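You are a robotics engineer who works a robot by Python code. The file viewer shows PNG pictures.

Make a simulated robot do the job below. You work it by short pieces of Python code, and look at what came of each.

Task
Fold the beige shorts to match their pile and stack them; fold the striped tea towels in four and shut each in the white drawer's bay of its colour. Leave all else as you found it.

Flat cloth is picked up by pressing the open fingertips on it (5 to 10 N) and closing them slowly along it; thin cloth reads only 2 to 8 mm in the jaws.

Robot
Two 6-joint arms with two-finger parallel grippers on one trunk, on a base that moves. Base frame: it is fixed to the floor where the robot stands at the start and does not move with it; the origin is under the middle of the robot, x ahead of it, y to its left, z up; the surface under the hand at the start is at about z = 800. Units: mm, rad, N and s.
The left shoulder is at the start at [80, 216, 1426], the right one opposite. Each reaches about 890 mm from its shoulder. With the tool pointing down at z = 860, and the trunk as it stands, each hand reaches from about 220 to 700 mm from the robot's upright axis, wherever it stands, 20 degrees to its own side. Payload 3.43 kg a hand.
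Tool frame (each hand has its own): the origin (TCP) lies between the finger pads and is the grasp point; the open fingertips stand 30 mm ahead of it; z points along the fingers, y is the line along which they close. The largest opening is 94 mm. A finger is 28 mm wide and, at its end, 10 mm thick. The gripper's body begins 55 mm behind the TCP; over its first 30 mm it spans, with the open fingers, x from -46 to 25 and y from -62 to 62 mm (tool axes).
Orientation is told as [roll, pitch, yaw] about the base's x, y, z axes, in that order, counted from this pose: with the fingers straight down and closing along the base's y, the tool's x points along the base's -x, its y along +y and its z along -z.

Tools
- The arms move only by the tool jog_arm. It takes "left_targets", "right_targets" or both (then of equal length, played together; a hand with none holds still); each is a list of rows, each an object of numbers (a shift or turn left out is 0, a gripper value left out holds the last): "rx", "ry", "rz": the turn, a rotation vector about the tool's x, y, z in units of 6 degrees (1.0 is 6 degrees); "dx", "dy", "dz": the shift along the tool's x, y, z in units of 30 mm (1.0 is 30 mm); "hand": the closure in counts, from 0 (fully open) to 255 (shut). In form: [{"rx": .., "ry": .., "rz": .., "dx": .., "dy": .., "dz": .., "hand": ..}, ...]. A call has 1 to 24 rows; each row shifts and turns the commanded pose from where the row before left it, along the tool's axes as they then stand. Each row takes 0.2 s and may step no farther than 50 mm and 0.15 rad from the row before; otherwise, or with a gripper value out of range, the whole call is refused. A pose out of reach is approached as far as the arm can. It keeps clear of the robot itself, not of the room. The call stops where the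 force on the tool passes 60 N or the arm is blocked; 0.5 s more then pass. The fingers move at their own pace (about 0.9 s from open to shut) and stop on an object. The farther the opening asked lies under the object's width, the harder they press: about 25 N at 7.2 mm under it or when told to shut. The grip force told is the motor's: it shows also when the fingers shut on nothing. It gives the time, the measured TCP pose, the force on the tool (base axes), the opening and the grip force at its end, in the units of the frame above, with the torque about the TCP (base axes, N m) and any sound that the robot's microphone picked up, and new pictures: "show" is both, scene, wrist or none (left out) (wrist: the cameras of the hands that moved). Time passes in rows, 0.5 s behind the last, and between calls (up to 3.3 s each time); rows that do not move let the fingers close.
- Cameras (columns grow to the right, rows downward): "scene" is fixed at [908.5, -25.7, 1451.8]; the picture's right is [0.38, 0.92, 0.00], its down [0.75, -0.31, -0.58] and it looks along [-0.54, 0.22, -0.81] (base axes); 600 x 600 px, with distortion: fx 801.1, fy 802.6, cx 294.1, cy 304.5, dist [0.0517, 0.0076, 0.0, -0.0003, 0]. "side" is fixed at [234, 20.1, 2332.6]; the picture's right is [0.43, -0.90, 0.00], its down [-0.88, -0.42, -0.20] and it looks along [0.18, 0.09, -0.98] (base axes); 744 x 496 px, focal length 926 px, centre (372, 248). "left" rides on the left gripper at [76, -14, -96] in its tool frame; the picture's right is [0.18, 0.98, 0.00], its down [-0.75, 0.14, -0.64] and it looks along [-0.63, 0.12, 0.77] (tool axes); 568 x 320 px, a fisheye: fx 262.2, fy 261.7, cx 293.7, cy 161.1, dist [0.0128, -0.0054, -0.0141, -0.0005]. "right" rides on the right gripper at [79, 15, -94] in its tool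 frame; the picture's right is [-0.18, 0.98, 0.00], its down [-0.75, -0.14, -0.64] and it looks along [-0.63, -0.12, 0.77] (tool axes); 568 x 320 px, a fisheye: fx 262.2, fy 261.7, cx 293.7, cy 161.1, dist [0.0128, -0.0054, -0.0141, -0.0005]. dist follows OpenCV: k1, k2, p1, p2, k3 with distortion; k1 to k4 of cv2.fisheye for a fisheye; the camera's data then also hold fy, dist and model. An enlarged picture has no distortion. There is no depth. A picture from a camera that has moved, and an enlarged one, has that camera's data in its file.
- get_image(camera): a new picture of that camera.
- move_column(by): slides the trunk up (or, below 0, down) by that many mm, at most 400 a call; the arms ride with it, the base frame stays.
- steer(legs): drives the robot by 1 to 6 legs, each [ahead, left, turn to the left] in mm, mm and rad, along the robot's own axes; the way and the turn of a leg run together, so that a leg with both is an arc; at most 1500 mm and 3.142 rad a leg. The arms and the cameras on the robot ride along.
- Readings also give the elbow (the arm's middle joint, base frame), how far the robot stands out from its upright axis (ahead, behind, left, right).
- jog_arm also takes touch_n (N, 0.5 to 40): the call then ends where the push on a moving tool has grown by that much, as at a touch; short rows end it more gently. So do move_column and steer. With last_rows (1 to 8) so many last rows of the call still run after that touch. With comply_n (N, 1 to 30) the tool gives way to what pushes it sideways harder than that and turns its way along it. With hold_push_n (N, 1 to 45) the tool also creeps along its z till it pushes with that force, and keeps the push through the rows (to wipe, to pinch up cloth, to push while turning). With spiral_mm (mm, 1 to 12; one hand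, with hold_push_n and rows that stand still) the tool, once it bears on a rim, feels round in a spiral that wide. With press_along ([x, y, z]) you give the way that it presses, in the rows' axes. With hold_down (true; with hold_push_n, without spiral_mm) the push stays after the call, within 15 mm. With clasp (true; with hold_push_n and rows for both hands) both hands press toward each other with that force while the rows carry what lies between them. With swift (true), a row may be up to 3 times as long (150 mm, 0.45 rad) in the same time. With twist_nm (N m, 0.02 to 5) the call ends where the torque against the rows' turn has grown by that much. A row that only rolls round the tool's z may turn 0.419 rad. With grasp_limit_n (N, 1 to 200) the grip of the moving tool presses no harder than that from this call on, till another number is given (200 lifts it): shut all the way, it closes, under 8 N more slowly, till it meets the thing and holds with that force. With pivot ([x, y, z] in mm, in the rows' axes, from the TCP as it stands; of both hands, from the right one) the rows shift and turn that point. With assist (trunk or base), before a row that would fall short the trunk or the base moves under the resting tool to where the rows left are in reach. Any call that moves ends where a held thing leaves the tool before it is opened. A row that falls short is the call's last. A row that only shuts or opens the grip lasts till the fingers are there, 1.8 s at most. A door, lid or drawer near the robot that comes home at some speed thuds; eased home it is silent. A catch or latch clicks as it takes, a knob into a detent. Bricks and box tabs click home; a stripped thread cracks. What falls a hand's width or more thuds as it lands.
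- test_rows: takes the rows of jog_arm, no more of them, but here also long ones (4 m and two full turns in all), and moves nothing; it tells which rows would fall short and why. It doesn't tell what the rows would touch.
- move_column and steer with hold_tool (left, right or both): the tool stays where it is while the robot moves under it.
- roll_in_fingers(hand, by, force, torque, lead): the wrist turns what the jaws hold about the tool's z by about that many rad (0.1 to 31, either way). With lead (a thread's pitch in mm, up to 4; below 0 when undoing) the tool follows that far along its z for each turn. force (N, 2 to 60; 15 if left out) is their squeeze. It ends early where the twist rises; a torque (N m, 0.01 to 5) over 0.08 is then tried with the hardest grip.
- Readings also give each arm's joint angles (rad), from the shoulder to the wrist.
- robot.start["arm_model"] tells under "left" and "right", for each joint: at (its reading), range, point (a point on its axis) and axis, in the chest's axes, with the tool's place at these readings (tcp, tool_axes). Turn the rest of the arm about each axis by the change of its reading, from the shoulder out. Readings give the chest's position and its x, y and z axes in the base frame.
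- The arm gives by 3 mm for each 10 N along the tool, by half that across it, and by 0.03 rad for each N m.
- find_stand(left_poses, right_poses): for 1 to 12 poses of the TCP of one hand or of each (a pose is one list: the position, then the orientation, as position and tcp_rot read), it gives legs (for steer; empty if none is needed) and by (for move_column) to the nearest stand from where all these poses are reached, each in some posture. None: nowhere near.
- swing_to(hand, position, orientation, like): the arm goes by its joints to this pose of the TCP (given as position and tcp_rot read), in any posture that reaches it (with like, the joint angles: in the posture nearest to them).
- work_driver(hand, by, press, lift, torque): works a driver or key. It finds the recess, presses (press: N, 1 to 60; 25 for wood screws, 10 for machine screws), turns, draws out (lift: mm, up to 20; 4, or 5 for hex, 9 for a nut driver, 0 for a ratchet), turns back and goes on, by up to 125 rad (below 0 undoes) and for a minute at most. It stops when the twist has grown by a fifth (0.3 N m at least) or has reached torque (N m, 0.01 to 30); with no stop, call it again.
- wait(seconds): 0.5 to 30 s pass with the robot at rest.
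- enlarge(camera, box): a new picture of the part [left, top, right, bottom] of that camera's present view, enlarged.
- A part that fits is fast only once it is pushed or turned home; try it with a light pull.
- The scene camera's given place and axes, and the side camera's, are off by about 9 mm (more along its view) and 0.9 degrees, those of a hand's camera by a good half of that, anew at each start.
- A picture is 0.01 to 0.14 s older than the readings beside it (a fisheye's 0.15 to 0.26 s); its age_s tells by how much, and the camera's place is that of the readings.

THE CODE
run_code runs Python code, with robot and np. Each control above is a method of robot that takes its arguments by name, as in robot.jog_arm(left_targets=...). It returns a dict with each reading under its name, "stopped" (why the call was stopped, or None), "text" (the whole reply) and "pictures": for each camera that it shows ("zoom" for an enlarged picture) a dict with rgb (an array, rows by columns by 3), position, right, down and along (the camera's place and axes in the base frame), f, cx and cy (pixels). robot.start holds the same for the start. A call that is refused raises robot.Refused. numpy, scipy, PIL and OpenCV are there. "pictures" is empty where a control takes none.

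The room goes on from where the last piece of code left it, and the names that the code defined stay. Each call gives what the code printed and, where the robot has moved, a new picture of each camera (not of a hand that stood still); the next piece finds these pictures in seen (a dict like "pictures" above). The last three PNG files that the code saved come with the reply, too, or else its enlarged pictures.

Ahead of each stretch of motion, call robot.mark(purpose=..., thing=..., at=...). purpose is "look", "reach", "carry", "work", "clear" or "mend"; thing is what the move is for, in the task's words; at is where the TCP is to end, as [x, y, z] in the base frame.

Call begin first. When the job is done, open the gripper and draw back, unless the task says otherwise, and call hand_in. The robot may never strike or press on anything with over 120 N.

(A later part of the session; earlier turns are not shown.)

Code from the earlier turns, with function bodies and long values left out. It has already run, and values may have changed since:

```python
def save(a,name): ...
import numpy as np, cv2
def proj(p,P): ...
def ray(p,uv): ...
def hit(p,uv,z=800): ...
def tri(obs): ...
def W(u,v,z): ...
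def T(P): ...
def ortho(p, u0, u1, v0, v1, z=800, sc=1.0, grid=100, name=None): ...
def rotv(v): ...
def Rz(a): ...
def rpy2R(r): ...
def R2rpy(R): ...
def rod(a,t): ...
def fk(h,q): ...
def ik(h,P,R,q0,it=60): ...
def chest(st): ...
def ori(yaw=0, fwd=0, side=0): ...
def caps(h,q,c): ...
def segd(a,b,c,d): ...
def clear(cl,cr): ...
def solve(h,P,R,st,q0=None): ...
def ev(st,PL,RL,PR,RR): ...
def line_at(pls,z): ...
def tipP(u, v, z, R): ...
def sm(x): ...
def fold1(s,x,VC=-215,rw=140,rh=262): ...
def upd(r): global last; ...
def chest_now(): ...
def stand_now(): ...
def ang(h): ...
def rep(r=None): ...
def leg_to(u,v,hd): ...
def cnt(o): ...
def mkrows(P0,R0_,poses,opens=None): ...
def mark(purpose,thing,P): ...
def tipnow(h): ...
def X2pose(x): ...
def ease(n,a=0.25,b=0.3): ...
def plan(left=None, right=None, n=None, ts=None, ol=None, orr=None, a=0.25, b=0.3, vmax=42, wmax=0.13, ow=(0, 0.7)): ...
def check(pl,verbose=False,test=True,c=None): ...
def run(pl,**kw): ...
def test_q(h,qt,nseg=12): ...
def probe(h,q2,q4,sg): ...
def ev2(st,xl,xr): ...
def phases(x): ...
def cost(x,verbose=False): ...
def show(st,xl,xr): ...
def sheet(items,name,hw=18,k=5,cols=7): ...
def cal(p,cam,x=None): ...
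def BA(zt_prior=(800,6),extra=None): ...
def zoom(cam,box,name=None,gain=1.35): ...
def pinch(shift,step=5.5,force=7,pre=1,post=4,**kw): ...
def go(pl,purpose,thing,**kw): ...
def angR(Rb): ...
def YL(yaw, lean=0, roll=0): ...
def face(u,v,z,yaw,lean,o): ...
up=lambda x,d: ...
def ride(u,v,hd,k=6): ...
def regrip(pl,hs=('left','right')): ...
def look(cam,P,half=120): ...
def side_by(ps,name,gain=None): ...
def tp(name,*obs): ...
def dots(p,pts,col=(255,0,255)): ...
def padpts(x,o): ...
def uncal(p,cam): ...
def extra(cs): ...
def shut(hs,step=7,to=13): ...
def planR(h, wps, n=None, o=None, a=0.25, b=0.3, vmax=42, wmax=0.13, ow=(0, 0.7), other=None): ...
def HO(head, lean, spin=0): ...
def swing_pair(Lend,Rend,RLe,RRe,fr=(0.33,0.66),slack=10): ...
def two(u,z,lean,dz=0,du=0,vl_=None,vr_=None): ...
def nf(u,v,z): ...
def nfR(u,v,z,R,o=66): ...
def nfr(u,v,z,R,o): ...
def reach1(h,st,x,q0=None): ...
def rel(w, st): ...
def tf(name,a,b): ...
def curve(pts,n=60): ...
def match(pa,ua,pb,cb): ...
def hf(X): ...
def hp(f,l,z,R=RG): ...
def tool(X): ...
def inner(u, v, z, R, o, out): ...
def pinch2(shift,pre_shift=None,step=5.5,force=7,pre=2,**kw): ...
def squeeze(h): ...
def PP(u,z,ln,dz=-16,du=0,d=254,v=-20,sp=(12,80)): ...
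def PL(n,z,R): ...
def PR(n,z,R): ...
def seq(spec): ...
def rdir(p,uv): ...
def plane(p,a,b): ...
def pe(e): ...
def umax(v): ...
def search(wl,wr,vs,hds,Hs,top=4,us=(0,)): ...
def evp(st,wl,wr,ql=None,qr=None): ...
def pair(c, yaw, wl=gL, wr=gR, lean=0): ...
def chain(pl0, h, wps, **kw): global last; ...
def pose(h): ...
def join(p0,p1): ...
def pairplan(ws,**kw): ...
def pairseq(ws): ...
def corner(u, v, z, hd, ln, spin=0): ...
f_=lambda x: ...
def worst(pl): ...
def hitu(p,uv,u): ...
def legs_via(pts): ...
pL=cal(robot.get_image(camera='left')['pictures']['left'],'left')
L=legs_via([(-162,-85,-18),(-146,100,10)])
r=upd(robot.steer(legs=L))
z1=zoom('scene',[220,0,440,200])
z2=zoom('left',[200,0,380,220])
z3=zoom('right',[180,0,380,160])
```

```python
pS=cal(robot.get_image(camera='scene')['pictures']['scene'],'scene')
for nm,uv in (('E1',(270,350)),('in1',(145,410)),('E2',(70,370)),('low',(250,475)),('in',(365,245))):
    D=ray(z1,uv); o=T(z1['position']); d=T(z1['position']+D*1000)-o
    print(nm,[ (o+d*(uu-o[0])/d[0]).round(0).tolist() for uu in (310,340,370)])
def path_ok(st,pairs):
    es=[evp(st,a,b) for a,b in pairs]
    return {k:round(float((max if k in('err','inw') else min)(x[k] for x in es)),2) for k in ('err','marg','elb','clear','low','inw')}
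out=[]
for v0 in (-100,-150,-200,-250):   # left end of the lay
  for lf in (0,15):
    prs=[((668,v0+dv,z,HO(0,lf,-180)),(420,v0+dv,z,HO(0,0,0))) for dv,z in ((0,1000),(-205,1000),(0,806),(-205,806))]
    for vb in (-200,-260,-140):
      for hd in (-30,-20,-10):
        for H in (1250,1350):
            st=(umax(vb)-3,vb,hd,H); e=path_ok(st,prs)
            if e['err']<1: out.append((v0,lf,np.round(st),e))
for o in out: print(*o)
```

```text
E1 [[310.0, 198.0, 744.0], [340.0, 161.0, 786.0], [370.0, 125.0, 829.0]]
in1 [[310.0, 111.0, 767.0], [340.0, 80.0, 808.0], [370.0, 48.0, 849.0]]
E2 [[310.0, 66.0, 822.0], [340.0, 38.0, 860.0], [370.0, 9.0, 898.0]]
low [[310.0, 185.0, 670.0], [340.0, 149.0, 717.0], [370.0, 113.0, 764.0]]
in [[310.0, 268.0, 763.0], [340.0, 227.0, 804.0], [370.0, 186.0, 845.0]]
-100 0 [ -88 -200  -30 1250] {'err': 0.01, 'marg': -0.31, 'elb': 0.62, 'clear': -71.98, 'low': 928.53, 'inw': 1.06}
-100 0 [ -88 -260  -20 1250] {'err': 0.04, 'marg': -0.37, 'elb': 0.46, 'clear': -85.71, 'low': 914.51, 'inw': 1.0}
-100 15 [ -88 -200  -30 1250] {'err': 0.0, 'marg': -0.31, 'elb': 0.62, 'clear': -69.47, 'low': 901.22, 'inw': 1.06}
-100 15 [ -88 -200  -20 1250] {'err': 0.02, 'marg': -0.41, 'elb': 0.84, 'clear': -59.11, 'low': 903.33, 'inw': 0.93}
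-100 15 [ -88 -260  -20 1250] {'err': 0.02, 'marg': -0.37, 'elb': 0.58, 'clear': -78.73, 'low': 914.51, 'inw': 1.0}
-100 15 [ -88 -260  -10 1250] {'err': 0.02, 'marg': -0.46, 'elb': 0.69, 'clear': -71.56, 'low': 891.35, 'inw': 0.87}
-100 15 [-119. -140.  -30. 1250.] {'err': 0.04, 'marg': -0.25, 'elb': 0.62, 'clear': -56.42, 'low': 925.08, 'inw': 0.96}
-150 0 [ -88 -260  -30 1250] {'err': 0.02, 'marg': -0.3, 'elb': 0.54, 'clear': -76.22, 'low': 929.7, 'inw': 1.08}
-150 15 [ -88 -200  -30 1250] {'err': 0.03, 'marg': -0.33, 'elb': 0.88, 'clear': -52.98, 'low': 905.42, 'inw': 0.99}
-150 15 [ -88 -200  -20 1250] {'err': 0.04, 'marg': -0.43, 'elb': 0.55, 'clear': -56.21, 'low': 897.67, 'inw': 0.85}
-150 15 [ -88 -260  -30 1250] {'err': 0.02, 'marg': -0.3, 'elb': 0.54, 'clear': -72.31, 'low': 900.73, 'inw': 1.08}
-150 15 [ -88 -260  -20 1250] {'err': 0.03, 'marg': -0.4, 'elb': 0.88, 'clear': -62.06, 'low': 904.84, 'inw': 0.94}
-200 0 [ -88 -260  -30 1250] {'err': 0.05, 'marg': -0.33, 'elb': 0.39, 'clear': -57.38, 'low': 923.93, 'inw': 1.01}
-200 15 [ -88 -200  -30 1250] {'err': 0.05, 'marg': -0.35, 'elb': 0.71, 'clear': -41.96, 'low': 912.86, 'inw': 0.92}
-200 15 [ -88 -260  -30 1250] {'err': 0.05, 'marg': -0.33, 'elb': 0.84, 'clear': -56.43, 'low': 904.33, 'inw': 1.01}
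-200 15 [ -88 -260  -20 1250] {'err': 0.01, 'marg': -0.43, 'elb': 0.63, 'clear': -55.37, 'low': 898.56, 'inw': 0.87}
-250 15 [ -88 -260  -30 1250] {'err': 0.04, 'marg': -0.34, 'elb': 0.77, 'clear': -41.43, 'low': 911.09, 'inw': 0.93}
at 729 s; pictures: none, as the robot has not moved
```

```python
GL=(*tipnow('left')[:3],pose('left')[1]); GR=(*tipnow('right')[:3],pose('right')[1])
YW=90-np.degrees(np.arctan2(GL[1]-GR[1],GL[0]-GR[0])); print(YW)
for hd in (0,-8,-15):
  for H in (1330,1390):
    st=(-88,-200,hd,H)
    prs=[pair(c,YW,GL,GR,0) for c in ((540,-90,935),(540,-200,890),(540,-320,812))]
    print(st,path_ok(st,prs))
H0=stand_now()[3]
for z in (1020,1035):
  ST3=(-88,-200,-5,H0)
  fl,fr=pair((540,-90,z),YW,GL,GR,0); pe(evp(ST3,fl,fr))
  a=rel(fl,ST3); b=rel(fr,ST3); c=(np.array(a[:3])+np.array(b[:3]))/2; print(c)
```

```text
3.0172321009345637
(-88, -200, 0, 1330) {'err': 0.02, 'marg': -0.02, 'elb': 0.54, 'clear': 63.09, 'low': 972.67, 'inw': 0.46}
(-88, -200, 0, 1390) {'err': 152.94, 'marg': 0.14, 'elb': 0.25, 'clear': 53.29, 'low': 1001.65, 'inw': 0.46}
(-88, -200, -8, 1330) {'err': 0.02, 'marg': -0.08, 'elb': 0.87, 'clear': 63.09, 'low': 992.41, 'inw': 0.49}
(-88, -200, -8, 1390) {'err': 0.04, 'marg': 0.08, 'elb': 0.51, 'clear': 63.09, 'low': 1001.65, 'inw': 0.49}
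(-88, -200, -15, 1330) {'err': 0.05, 'marg': -0.13, 'elb': 0.58, 'clear': 63.09, 'low': 975.11, 'inw': 0.6}
(-88, -200, -15, 1390) {'err': 29.03, 'marg': -1.65, 'elb': 0.35, 'clear': 63.09, 'low': 1005.03, 'inw': 0.6}
{'err': 0.0, 'marg': 0.14, 'elb': 0.84, 'clear': 63.09, 'low': 1143.67, 'inw': 0.44} [0.03, 0.54, 0.0, 1.32, -0.0, -1.86, -1.52] [-0.44, 0.8, 0.0, 0.84, 0.24, -1.56, -1.21]
[ 445.2  324.7 1019.8]
{'err': 0.0, 'marg': 0.1, 'elb': 0.89, 'clear': 63.09, 'low': 1148.15, 'inw': 0.44} [0.03, 0.54, 0.0, 1.36, -0.0, -1.9, -1.52] [-0.44, 0.8, 0.0, 0.89, 0.24, -1.6, -1.2]
[ 445.2  324.7 1034.8]
at 729 s; pictures: none, as the robot has not moved
```

```python
ST3=(-100,-200,-8,H0)
fl,fr=pair((540,-90,1030),YW,GL,GR,0); pe(evp(ST3,fl,fr))
L=legs_via([(-152,-95,-3),ST3[:3]])
mark('mend','yellow striped tea towel',W(*fr[:3])-30*fr[3][:,2])
r=upd(robot.steer(legs=L)); rep(r)
```

```text
{'err': 0.01, 'marg': 0.12, 'elb': 0.64, 'clear': 63.09, 'low': 1148.1, 'inw': 0.48} [0.09, 0.54, 0.0, 1.34, -0.0, -1.89, -1.53] [-0.48, 0.92, 0.0, 0.64, 0.24, -1.48, -1.23]
[-143.   46.] 5 spare 12
[-143.   11.] 3 spare 12
[-145.  -25.] 1 spare 14
[-148.  -60.] -1 spare 17
[-152.  -95.] -3 spare 23
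[-141. -116.] -4 spare 16
[-130. -136.] -5 spare 12
[-120. -157.] -6 spare 11
[-110. -179.] -7 spare 14
[-100. -200.] -8 spare 15
stopped: None
t 732.2 stand u -100 v -203 hd -8.1 H 1491
left tip [ 419.6 -148.6  956. ] ang [-109.1   -0.1    0.3] F [-1.5  0.8  0.5] open 6.0 grip 24.8 q [-0.208, 0.236, 0.0, 1.592, -0.002, -1.829, -1.555]
right tip [ 377.8 -273.8  959.8] ang [71.5  4.4 13.7] F [-0.8 -0.2 -0.2] open 2.6 grip 3.7 q [-0.375, 0.194, 0.0, 1.637, 0.213, -1.695, -0.965]
at 732 s; pictures: scene, right, left, side
```

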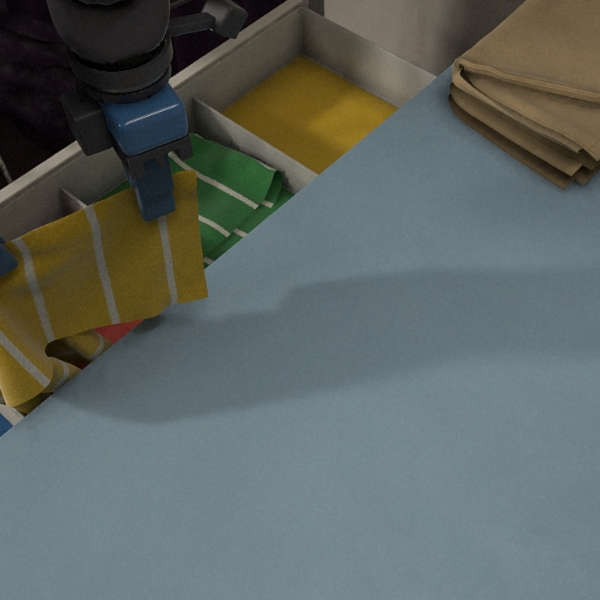

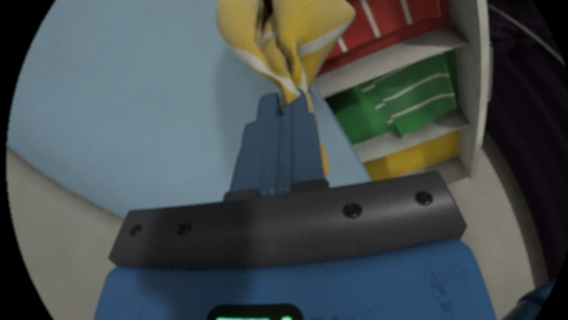

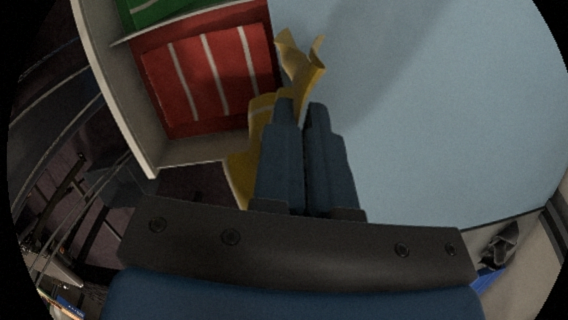

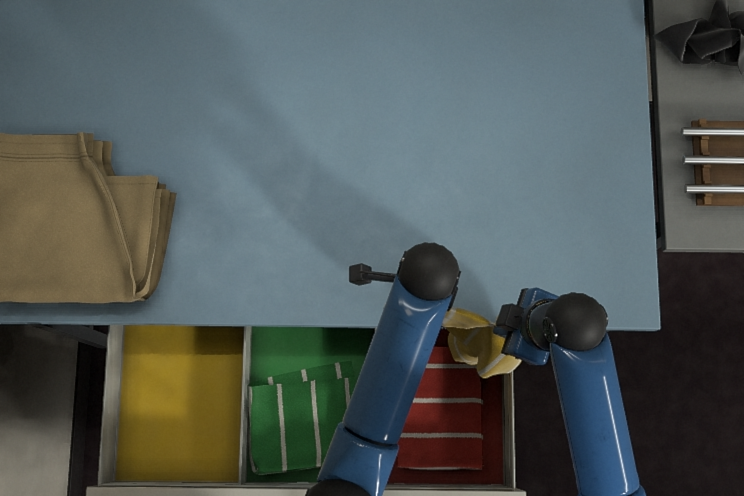

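```python
GL=(*tipnow('left')[:3],pose('left')[1]); GR=(*tipnow('right')[:3],pose('right')[1])
YW=90-np.degrees(np.arctan2(GL[1]-GR[1],GL[0]-GR[0])); print(YW)
pl=pairplan([(405,-205,1005,YW*0.25,9),(445,-175,1045,YW*0.55,13),(500,-125,1045,YW*0.85,7),(535,-95,1033,YW,0)],n=12,a=0.3,b=0.35)
check(pl)
```

```text
18.4448515678438
rows 12 step 30 turn 0.08 clear 63
  left {'err': 0.01, 'marg': 0.09, 'elbow': 1.37, 'wrist': 1.83, 'wallv': 528.35, 'wallu': 394.66, 'lowarm': 1029.13, 'dq': 0.12} [0.08, 0.53, 0.0, 1.37, -0.0, -1.91, -1.53]
  right {'err': 0.03, 'marg': 0.27, 'elbow': 0.71, 'wrist': 1.52, 'wallv': 741.75, 'wallu': 394.67, 'lowarm': 1031.62, 'dq': 0.22} [-0.48, 0.89, 0.0, 0.71, 0.24, -1.52, -1.22]
  test: every row is in reach
at 736 s; pictures: scene, side
```

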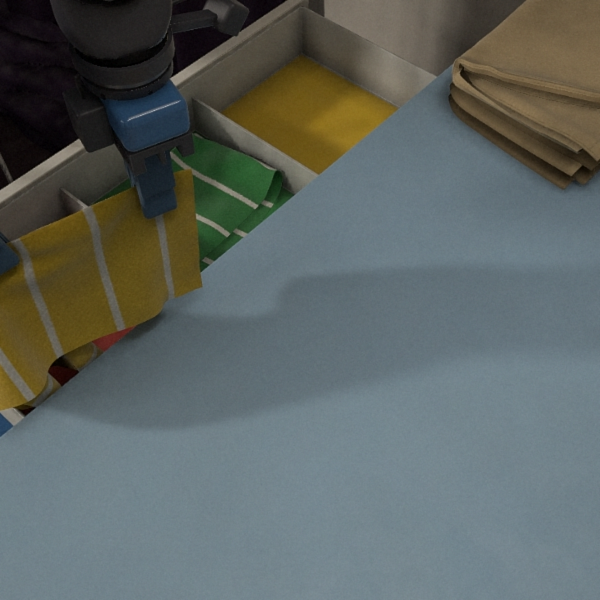

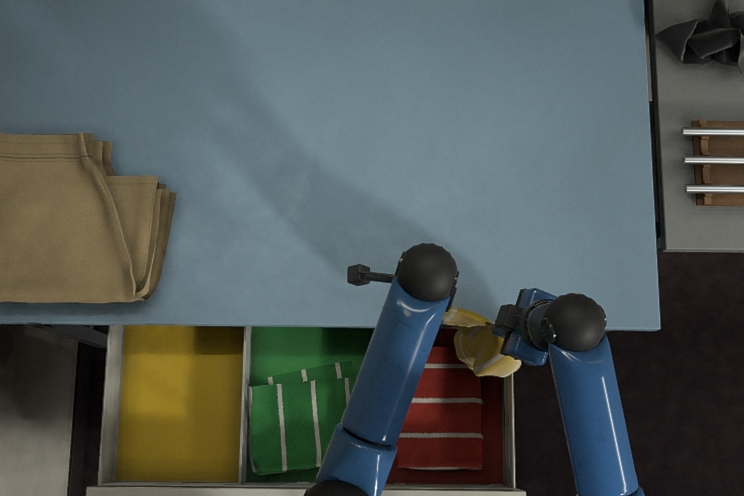

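```python
r=go(pl,'mend','yellow striped tea towel',at='left')
zoom('scene',[60,250,410,600],'o.png',gain=1.3);
```

```text
rows 12 step 30 turn 0.08 clear 63
  left {'err': 0.01, 'marg': 0.09, 'elbow': 1.37, 'wrist': 1.83, 'wallv': 528.35, 'wallu': 394.66, 'lowarm': 1029.13, 'dq': 0.12} [0.08, 0.53, 0.0, 1.37, -0.0, -1.91, -1.53]
  right {'err': 0.03, 'marg': 0.27, 'elbow': 0.71, 'wrist': 1.52, 'wallv': 741.75, 'wallu': 394.67, 'lowarm': 1031.62, 'dq': 0.22} [-0.48, 0.89, 0.0, 0.71, 0.24, -1.52, -1.22]
stopped: None
t 742.2 stand u -101 v -200 hd -8.1 H 1491
left tip [ 534.6  -27.  1031.6] ang [-90.6   0.    0.2] F [-1.5  1.9  0.8] open 6.0 grip 25.4 q [0.084, 0.531, 0.0, 1.377, -0.003, -1.908, -1.525]
right tip [ 534.1 -158.  1035.9] ang [89.2  0.1 14.3] F [-2.3 -1.2  1.6] open 2.6 grip 3.3 q [-0.483, 0.883, 0.0, 0.723, 0.234, -1.522, -1.216]
at 742 s; pictures: scene, right, left, side, o.png
```

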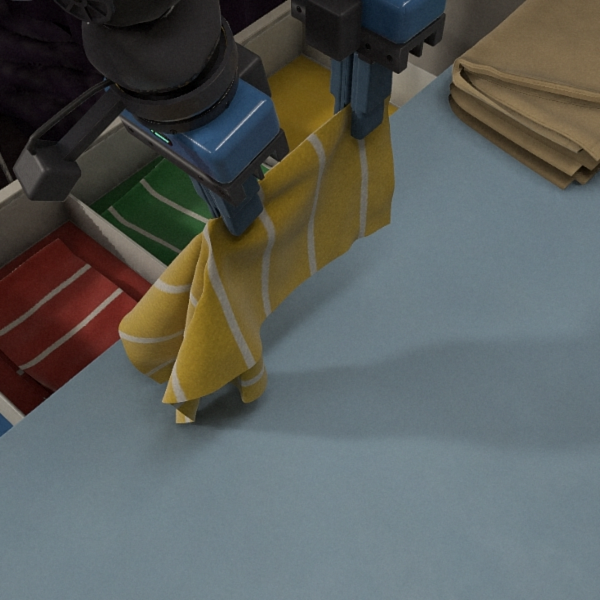

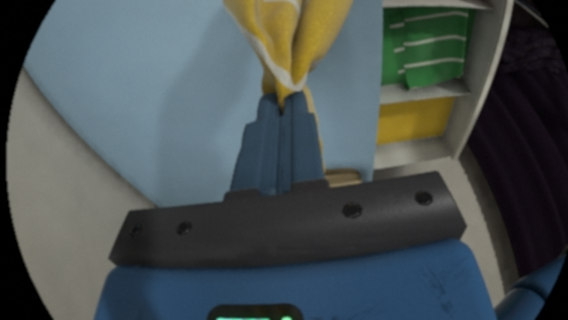

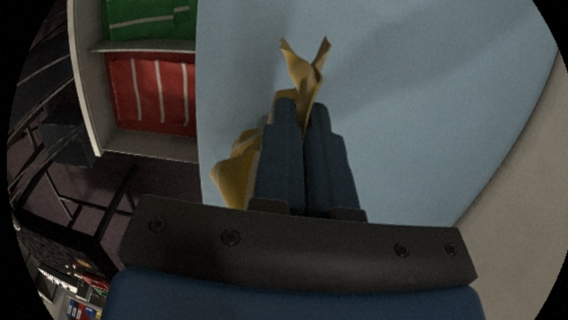

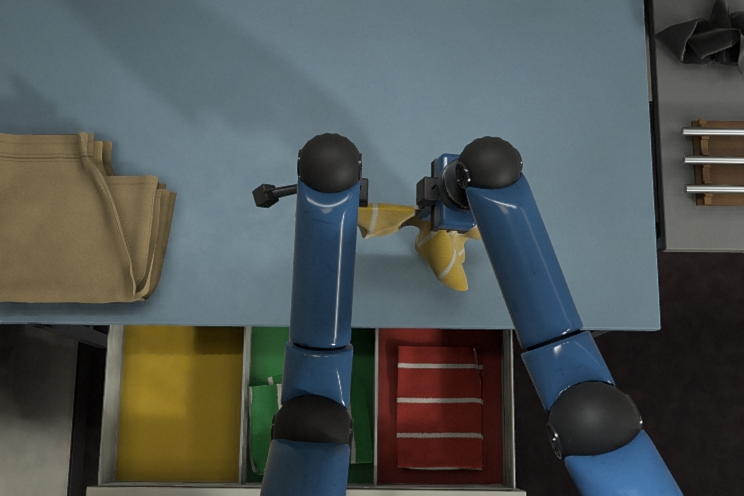

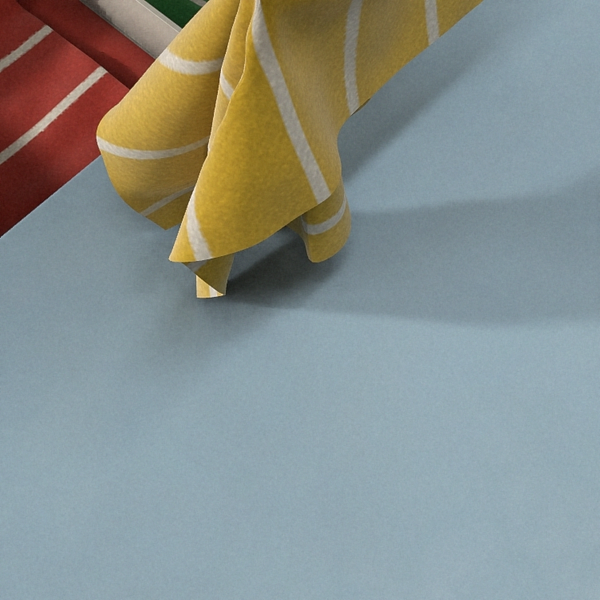

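```python
GL=(*tipnow('left')[:3],pose('left')[1]); GR=(*tipnow('right')[:3],pose('right')[1])
YW=90-np.degrees(np.arctan2(GL[1]-GR[1],GL[0]-GR[0])); print(YW)
s=stand_now(); S0=(s[0],s[1],np.degrees(s[2]))
for ang_,c0,c1 in ((90,(530,-340),(530,-110)),(75,(490,-340),(550,-115)),(60,(470,-330),(575,-140))):
    for H in (1330,1360,1390):
        print(ang_,H,path_ok((*S0,H),[pair(c,YW+ang_-90,GL,GR,l) for c,l in (((*c0,935),8),((*c1,812),0))]),path_ok((*S0,1491),[pair((*c0,935+1491-H),YW+ang_-90,GL,GR,8)]))
for v in (-200,-280):
    print('E at',v); search((640,v,805,HO(0,10,-180)),(430,v,805,HO(0,0,0)),[-260,-200,-140,-80],[-35,-25,-15],[1200,1280,1360],top=2)
print('diag'); search((450,-165,805,HO(60,0,-90)),(630,-270,805,HO(60,0,90)),[-300,-260,-200],[-8,5,15,25],[1200,1280,1360],top=3);
```

```text
0.2450717185497524
90 1330 {'err': 0.01, 'marg': 0.14, 'elb': 0.49, 'clear': 61.6, 'low': 961.22, 'inw': 0.46} {'err': 0.01, 'marg': 0.14, 'elb': 1.3, 'clear': 61.6, 'low': 1172.27, 'inw': 0.37}
90 1360 {'err': 21.91, 'marg': 0.21, 'elb': 0.25, 'clear': 61.35, 'low': 981.3, 'inw': 0.46} {'err': 0.01, 'marg': 0.21, 'elb': 1.25, 'clear': 61.6, 'low': 1166.12, 'inw': 0.37}
90 1390 {'err': 24.88, 'marg': 0.27, 'elb': 0.31, 'clear': 61.6, 'low': 1003.06, 'inw': 0.46} {'err': 0.01, 'marg': 0.29, 'elb': 1.19, 'clear': 61.6, 'low': 1157.45, 'inw': 0.37}
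75 1330 {'err': 0.05, 'marg': 0.06, 'elb': 0.67, 'clear': 61.59, 'low': 969.44, 'inw': 0.46} {'err': 0.0, 'marg': 0.06, 'elb': 1.42, 'clear': 61.6, 'low': 1130.44, 'inw': 0.38}
75 1360 {'err': 0.01, 'marg': 0.14, 'elb': 0.42, 'clear': 61.6, 'low': 993.12, 'inw': 0.46} {'err': 0.0, 'marg': 0.14, 'elb': 1.37, 'clear': 61.6, 'low': 1124.12, 'inw': 0.38}
75 1390 {'err': 64.71, 'marg': 0.22, 'elb': 0.25, 'clear': 45.4, 'low': 1004.84, 'inw': 0.46} {'err': 0.01, 'marg': 0.22, 'elb': 1.31, 'clear': 61.6, 'low': 1119.21, 'inw': 0.38}
60 1330 {'err': 0.04, 'marg': 0.04, 'elb': 0.63, 'clear': 61.59, 'low': 949.36, 'inw': 0.45} {'err': 0.04, 'marg': 0.04, 'elb': 1.45, 'clear': 61.6, 'low': 1110.36, 'inw': 0.37}
60 1360 {'err': 0.04, 'marg': 0.13, 'elb': 0.34, 'clear': 61.59, 'low': 973.56, 'inw': 0.45} {'err': 0.04, 'marg': 0.13, 'elb': 1.4, 'clear': 61.61, 'low': 1104.56, 'inw': 0.37}
60 1390 {'err': 141.97, 'marg': 0.21, 'elb': 0.25, 'clear': 43.32, 'low': 999.12, 'inw': 0.45} {'err': 0.05, 'marg': 0.21, 'elb': 1.34, 'clear': 61.62, 'low': 1100.12, 'inw': 0.37}
E at -200
[-130.  -80.  -25. 1280.] {'err': 0.02, 'marg': 0.31, 'elb': 0.49, 'clear': -7.48, 'low': 963.89, 'inw': 0.62} [-0.03, 0.97, 0.0, 0.49, -0.08, -1.31, -2.67] [-0.62, 0.73, 0.0, 0.97, 0.0, -1.7, 0.19]
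[-130.  -80.  -35. 1200.] {'err': 0.05, 'marg': 0.22, 'elb': 0.88, 'clear': -12.71, 'low': 918.97, 'inw': 0.77} [0.18, 0.79, 0.0, 1.1, -0.07, -1.73, -2.73] [-0.77, 0.91, 0.0, 0.88, 0.0, -1.79, 0.16]
E at -280
[-130.  -80.  -35. 1280.] {'err': 0.05, 'marg': 0.42, 'elb': 0.46, 'clear': 5.57, 'low': 990.99, 'inw': 0.65} [0.06, 0.99, 0.0, 0.46, -0.09, -1.3, -2.57] [-0.65, 0.87, 0.0, 0.7, 0.0, -1.58, 0.04]
[-130.  -80.  -35. 1200.] {'err': 0.02, 'marg': 0.19, 'elb': 0.81, 'clear': 4.4, 'low': 938.36, 'inw': 0.65} [0.06, 0.94, 0.0, 0.81, -0.09, -1.6, -2.6] [-0.65, 0.88, 0.0, 0.94, 0.0, -1.82, 0.04]
diag
[ -85 -300   15 1280] {'err': 0.01, 'marg': 0.14, 'elb': 0.67, 'clear': 77.44, 'low': 927.97, 'inw': 0.44} [-0.44, 0.51, 0.0, 1.37, 0.0, -1.87, -0.34] [-0.1, 0.89, 0.0, 0.67, -0.0, -1.56, -2.26]
[ -85 -300   25 1360] {'err': 0.0, 'marg': 0.48, 'elb': 0.68, 'clear': 75.45, 'low': 1000.0, 'inw': 0.6} [-0.6, 0.64, 0.0, 0.88, 0.0, -1.52, -0.36] [0.1, 0.75, 0.0, 0.68, -0.0, -1.43, -2.28]
[ -85 -300   25 1280] {'err': 0.0, 'marg': 0.22, 'elb': 1.01, 'clear': 74.31, 'low': 946.53, 'inw': 0.6} [-0.6, 0.63, 0.0, 1.15, 0.0, -1.78, -0.36] [0.1, 0.71, 0.0, 1.01, -0.0, -1.72, -2.28]
at 742 s; pictures: none, as the robot has not moved
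```

```python
c0=(462,-342); c1=(558,-172); Ht=1372
print(path_ok((*S0,Ht),[pair(c,YW-30,GL,GR,l) for c,l in (((*c0,928),8),((*c1,812),0))]))
pl=pairplan([(498,-218,1041,YW-15,4),(*c0,928+1491-Ht,YW-30,8)],n=12,a=0.35,b=0.4)
r=go(pl,'mend','yellow striped tea towel',at='left')
if r and not r.get('stopped'):
    r=upd(robot.move_column(by=float(Ht-stand_now()[3]))); rep(r)
```

```text
{'err': 0.03, 'marg': 0.17, 'elb': 0.47, 'clear': 61.59, 'low': 979.92, 'inw': 0.4}
rows 12 step 31 turn 0.06 clear 62
  left {'err': 0.03, 'marg': 0.1, 'elbow': 1.37, 'wrist': 1.79, 'wallv': 531.31, 'wallu': 396.7, 'lowarm': 1099.81, 'dq': 0.06} [-0.39, 0.55, 0.0, 1.37, -0.0, -1.79, -1.57]
  right {'err': 0.03, 'marg': 0.17, 'elbow': 0.78, 'wrist': 1.54, 'wallv': 743.98, 'wallu': 398.75, 'lowarm': 1098.75, 'dq': 0.16} [-0.12, 0.26, 0.0, 1.82, 0.16, -1.84, -1.01]
stopped: None
t 748.7 stand u -101 v -200 hd -8.1 H 1491
left tip [ 494.6 -286.  1044.6] ang [-120.1    7.1   -4.1] F [-0.9  1.1  0.7] open 6.0 grip 26.6 q [-0.394, 0.55, 0.0, 1.379, -0.003, -1.784, -1.557]
right tip [ 430.2 -400.4 1048.7] ang [61.9 13.8  8.9] F [-1.3 -1.7 -1. ] open 2.6 grip 3.0 q [-0.115, 0.267, 0.0, 1.815, 0.162, -1.84, -1.023]
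stopped: None
t 750.7 stand u -101 v -200 hd -8.1 H 1372
left tip [ 494.9 -285.9  926.4] ang [-120.3    6.9   -4. ] F [ 0.2  1.3 -1.3] open 6.0 grip 24.9 q [-0.394, 0.553, 0.0, 1.374, -0.002, -1.787, -1.56]
right tip [ 430.1 -399.8  930.8] ang [61.9 13.8  8.9] F [-2.2 -0.3  0.5] open 2.6 grip 3.4 q [-0.117, 0.269, 0.0, 1.817, 0.162, -1.841, -1.023]
at 751 s; pictures: scene, right, left, side
```

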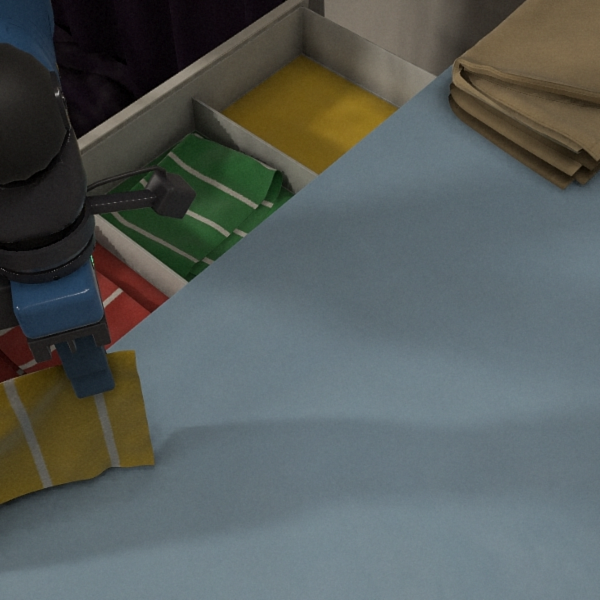

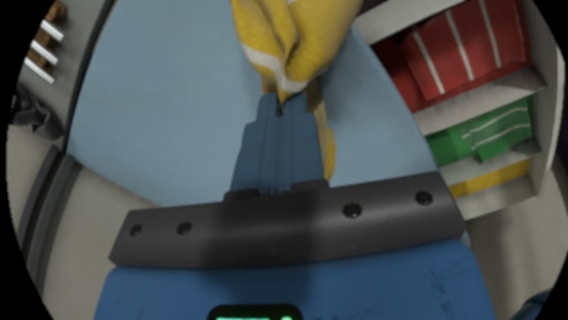

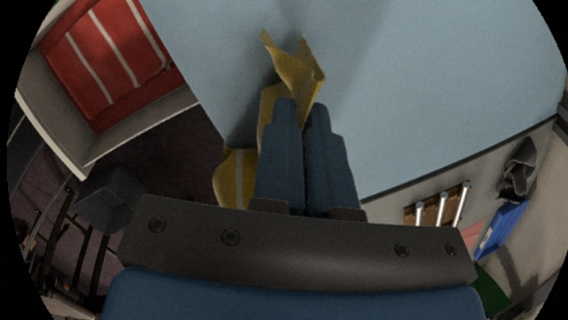

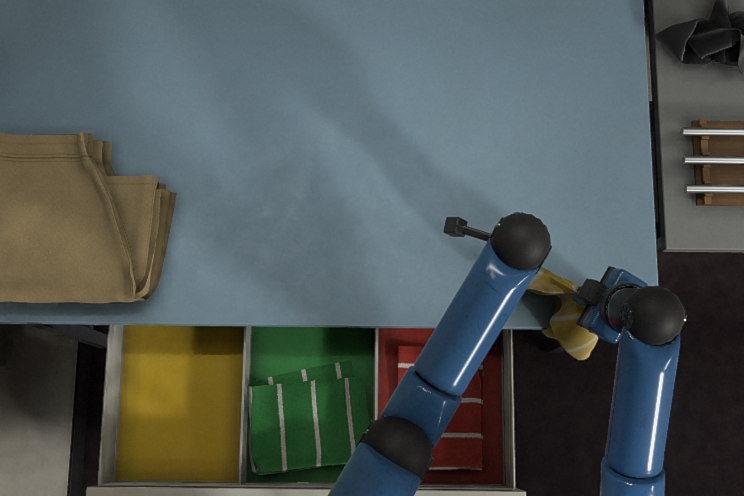

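```python
pl=pairplan([(492,-290,917,YW-30,4),(528,-226,872,YW-30,0)],n=9,a=0.25,b=0.25)
r=go(pl,'mend','yellow striped tea towel',at='left')
```

```text
rows 9 step 20 turn 0.02 clear 62
  left {'err': 0.0, 'marg': 0.21, 'elbow': 0.96, 'wrist': 1.65, 'wallv': 551.14, 'wallu': 378.23, 'lowarm': 937.81, 'dq': 0.07} [-0.16, 0.69, 0.0, 0.96, -0.0, -1.65, -1.8]
  right {'err': 0.0, 'marg': 0.17, 'elbow': 1.27, 'wrist': 1.61, 'wallv': 846.42, 'wallu': 449.05, 'lowarm': 940.72, 'dq': 0.09} [-0.32, 0.51, 0.0, 1.27, 0.19, -1.61, -0.84]
stopped: None
t 756.6 stand u -101 v -200 hd -8.1 H 1372
left tip [ 560.9 -169.1  869.9] ang [-120.6    0.1    0.2] F [ 0.5  1.6 -0.1] open 6.0 grip 24.0 q [-0.162, 0.688, 0.0, 0.967, -0.007, -1.653, -1.805]
right tip [ 495.5 -282.5  873.3] ang [60.3  7.3 12.4] F [-2.7 -2.7 -0.3] open 2.6 grip 3.3 q [-0.318, 0.504, 0.0, 1.272, 0.187, -1.609, -0.84]
at 757 s; pictures: scene, right, left, side
```

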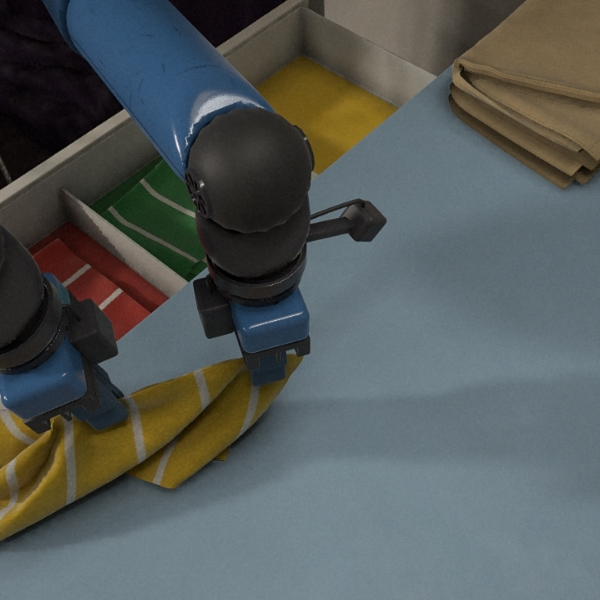

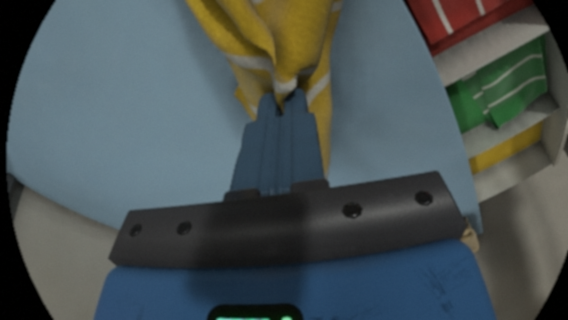

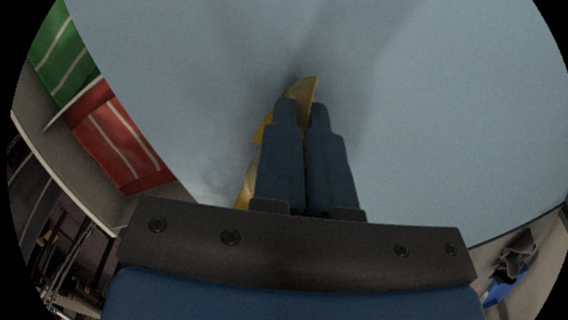

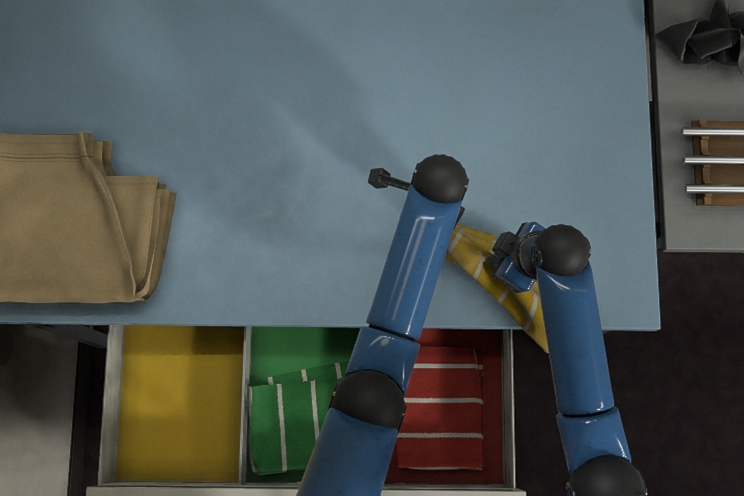

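```python
z1=zoom('scene',[100,330,320,550]); z2=zoom('scene',[0,370,200,570]); side_by([z1,z2],'o.png',gain=1.7)
z3=zoom('side',[420,190,610,380]); z4=zoom('right',[170,0,390,200]); side_by([z3,z4],'o2.png',gain=1.7)
```

```text
at 761 s; pictures: o.png, o2.png
```

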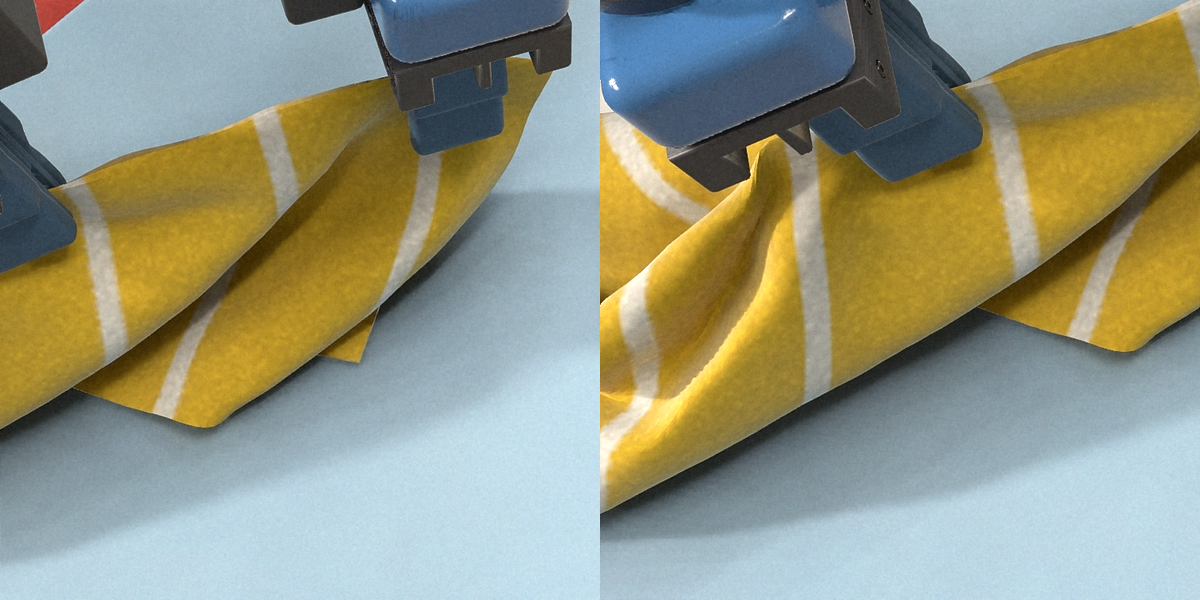

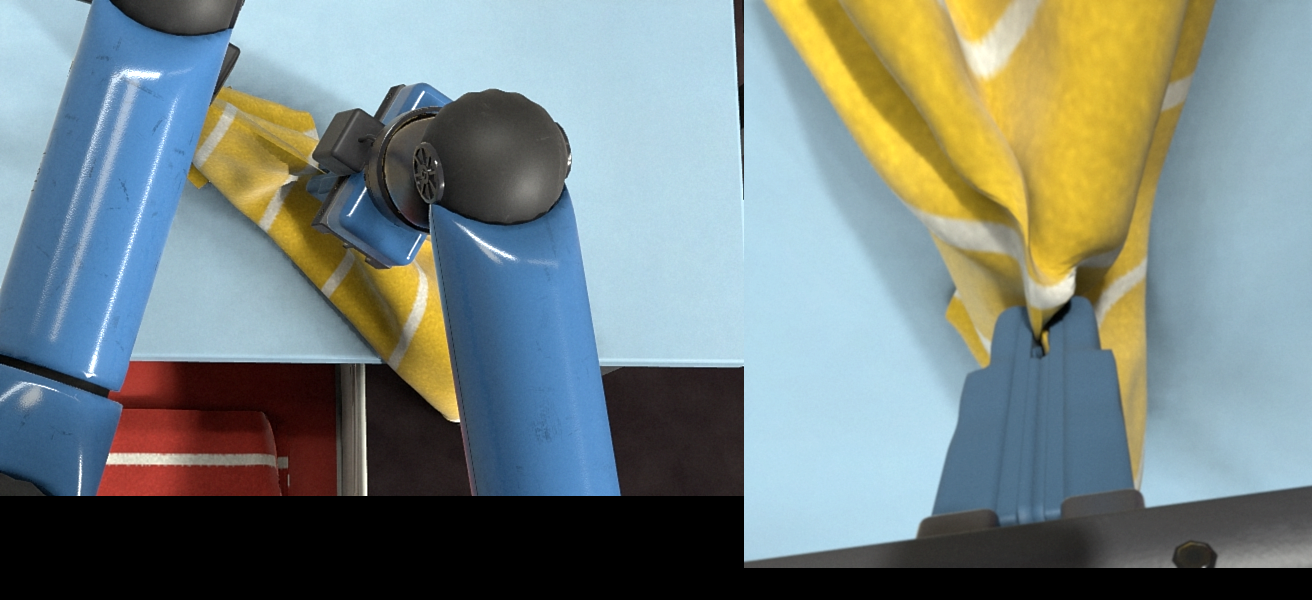

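```python
tl=tipnow('left'); tr=tipnow('right'); Rl=pose('left')[1]; Rr=pose('right')[1]
p0=seq({'right':[(*tr[:3],Rr,25),(tr[0],tr[1],tr[2]+2,Rr,35),(tr[0],tr[1]-2,tr[2]+10,Rr,45)],'left':[(*tl[:3],Rl,None)]*3})
p1=chain(p0,'left',[(585,-90,842,ori(-110,0,0)),(585,0,824,ori(-98,0,0)),(575,70,818,ori(-90,0,0))],n=13,a=0.3,b=0.35,other=('right',[(478,-330,915,Rr),(460,-400,935,ori(70,5,5)),(450,-450,935,ori(75,5,5))],None))
pl=join(p0,p1); check(pl)
print([r_.get('hand') for r_ in pl['rows']['right']],[r_.get('hand') for r_ in pl['rows']['left']])
```

```text
rows 16 step 26 turn 0.07 clear 61
  left {'err': 0.03, 'marg': 0.36, 'elbow': 0.78, 'wrist': 1.49, 'wallv': 429.01, 'wallu': 344.89, 'lowarm': 886.0, 'dq': 0.04} [0.26, 0.68, 0.0, 0.81, -0.0, -1.49, -1.69]
  right {'err': 0.02, 'marg': 0.05, 'elbow': 1.27, 'wrist': 1.61, 'wallv': 846.01, 'wallu': 449.1, 'lowarm': 939.89, 'dq': 0.09} [-0.05, 0.43, 0.0, 1.61, 0.1, -1.96, -1.36]
  test: every row is in reach
[187, 160, 133, None, None, None, None, None, None, None, None, None, None, None, None, None] [None, None, None, None, None, None, None, None, None, None, None, None, None, None, None, None]
at 764 s; pictures: scene, side
```

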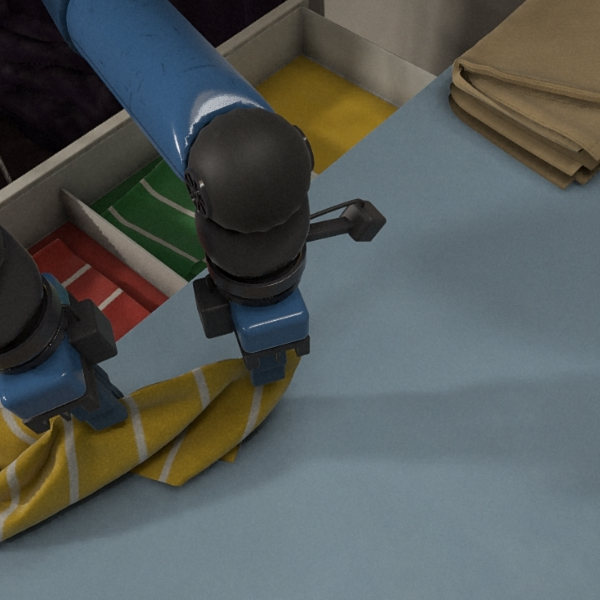

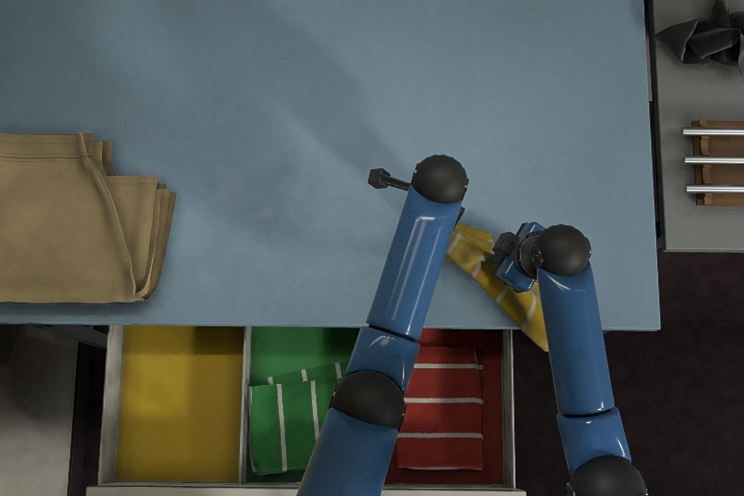

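```python
p1=chain(p0,'left',[(605,-90,845,ori(-112,7,0)),(618,0,826,ori(-98,10,0)),(610,80,818,ori(-90,10,0))],n=14,a=0.3,b=0.35,other=('right',[(480,-325,912,Rr),(468,-395,926,ori(70,9,7)),(462,-450,926,ori(75,10,5))],None))
pl=join(p0,p1)
r=go(pl,'mend','yellow striped tea towel',at='left')
ps=look('side',W(520,-150,802),300)
ortho(ps,370,720,-440,130,z=805,sc=2,grid=50,name='y1.png');
```

```text
rows 17 step 26 turn 0.07 clear 61
  left {'err': 0.02, 'marg': 0.36, 'elbow': 0.83, 'wrist': 1.32, 'wallv': 419.0, 'wallu': 332.49, 'lowarm': 878.28, 'dq': 0.05} [0.28, 0.66, 0.0, 0.83, 0.02, -1.32, -1.71]
  right {'err': 0.01, 'marg': 0.16, 'elbow': 1.27, 'wrist': 1.61, 'wallv': 846.01, 'wallu': 449.1, 'lowarm': 939.89, 'dq': 0.09} [-0.05, 0.4, 0.0, 1.62, 0.11, -1.85, -1.36]
stopped: None
t 772.2 stand u -101 v -200 hd -8.1 H 1372
left tip [609.1  80.  817.3] ang [-90.2  10.    0.3] F [-0.1  0.9  1.1] open 6.0 grip 24.3 q [0.278, 0.658, 0.0, 0.843, 0.021, -1.328, -1.714]
right tip [ 461.1 -450.   926. ] ang [74.6  9.8  5.1] F [-1.3 -0.  -1.2] open 44.6 grip 0.0 q [-0.044, 0.394, 0.0, 1.627, 0.108, -1.857, -1.351]
at 772 s; pictures: scene, right, left, side, y1.png
```

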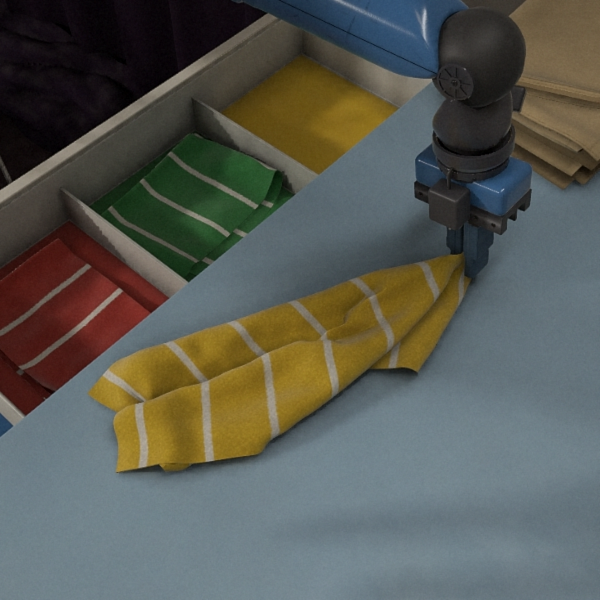

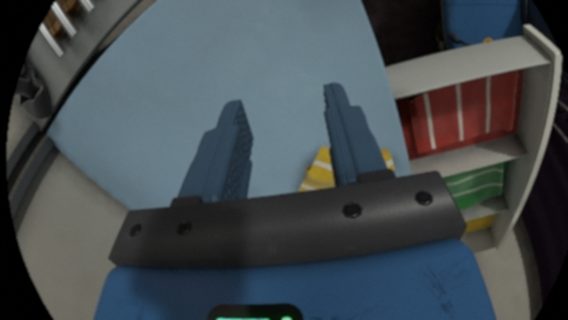

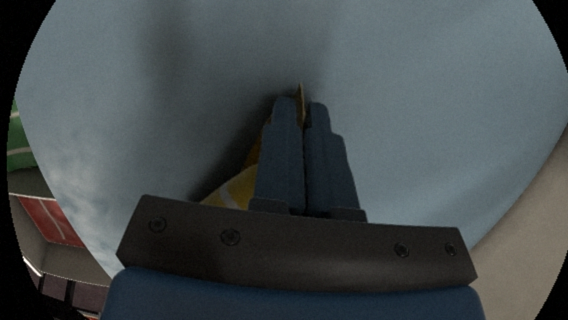

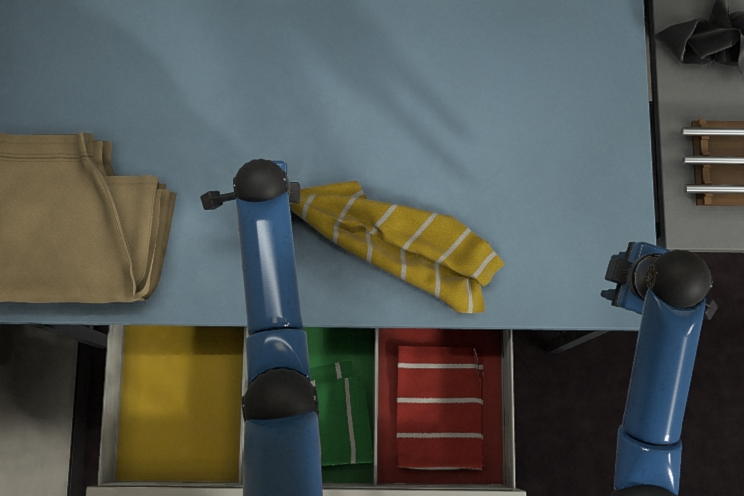

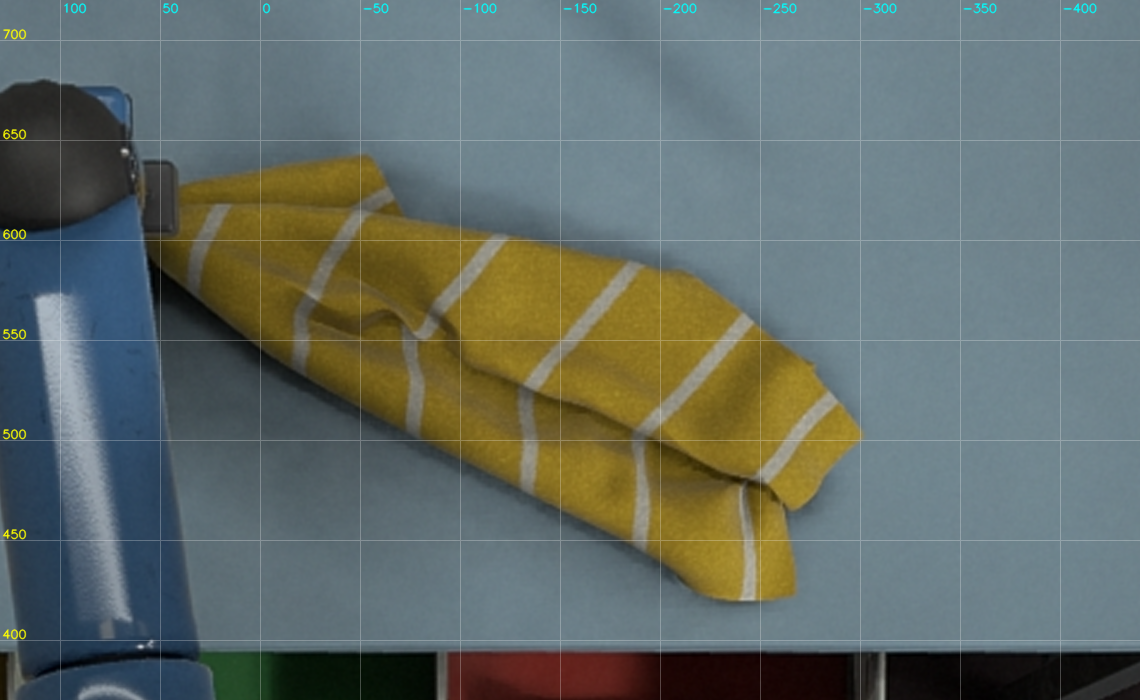

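```python
z1=zoom('scene',[70,340,230,500]); z2=zoom('side',[420,215,530,325]); side_by([z1,z2],'o.png',gain=1.7)
z3=zoom('scene',[200,220,480,500],'o2.png',gain=1.7)
```

```text
at 777 s; pictures: o.png, o2.png
```

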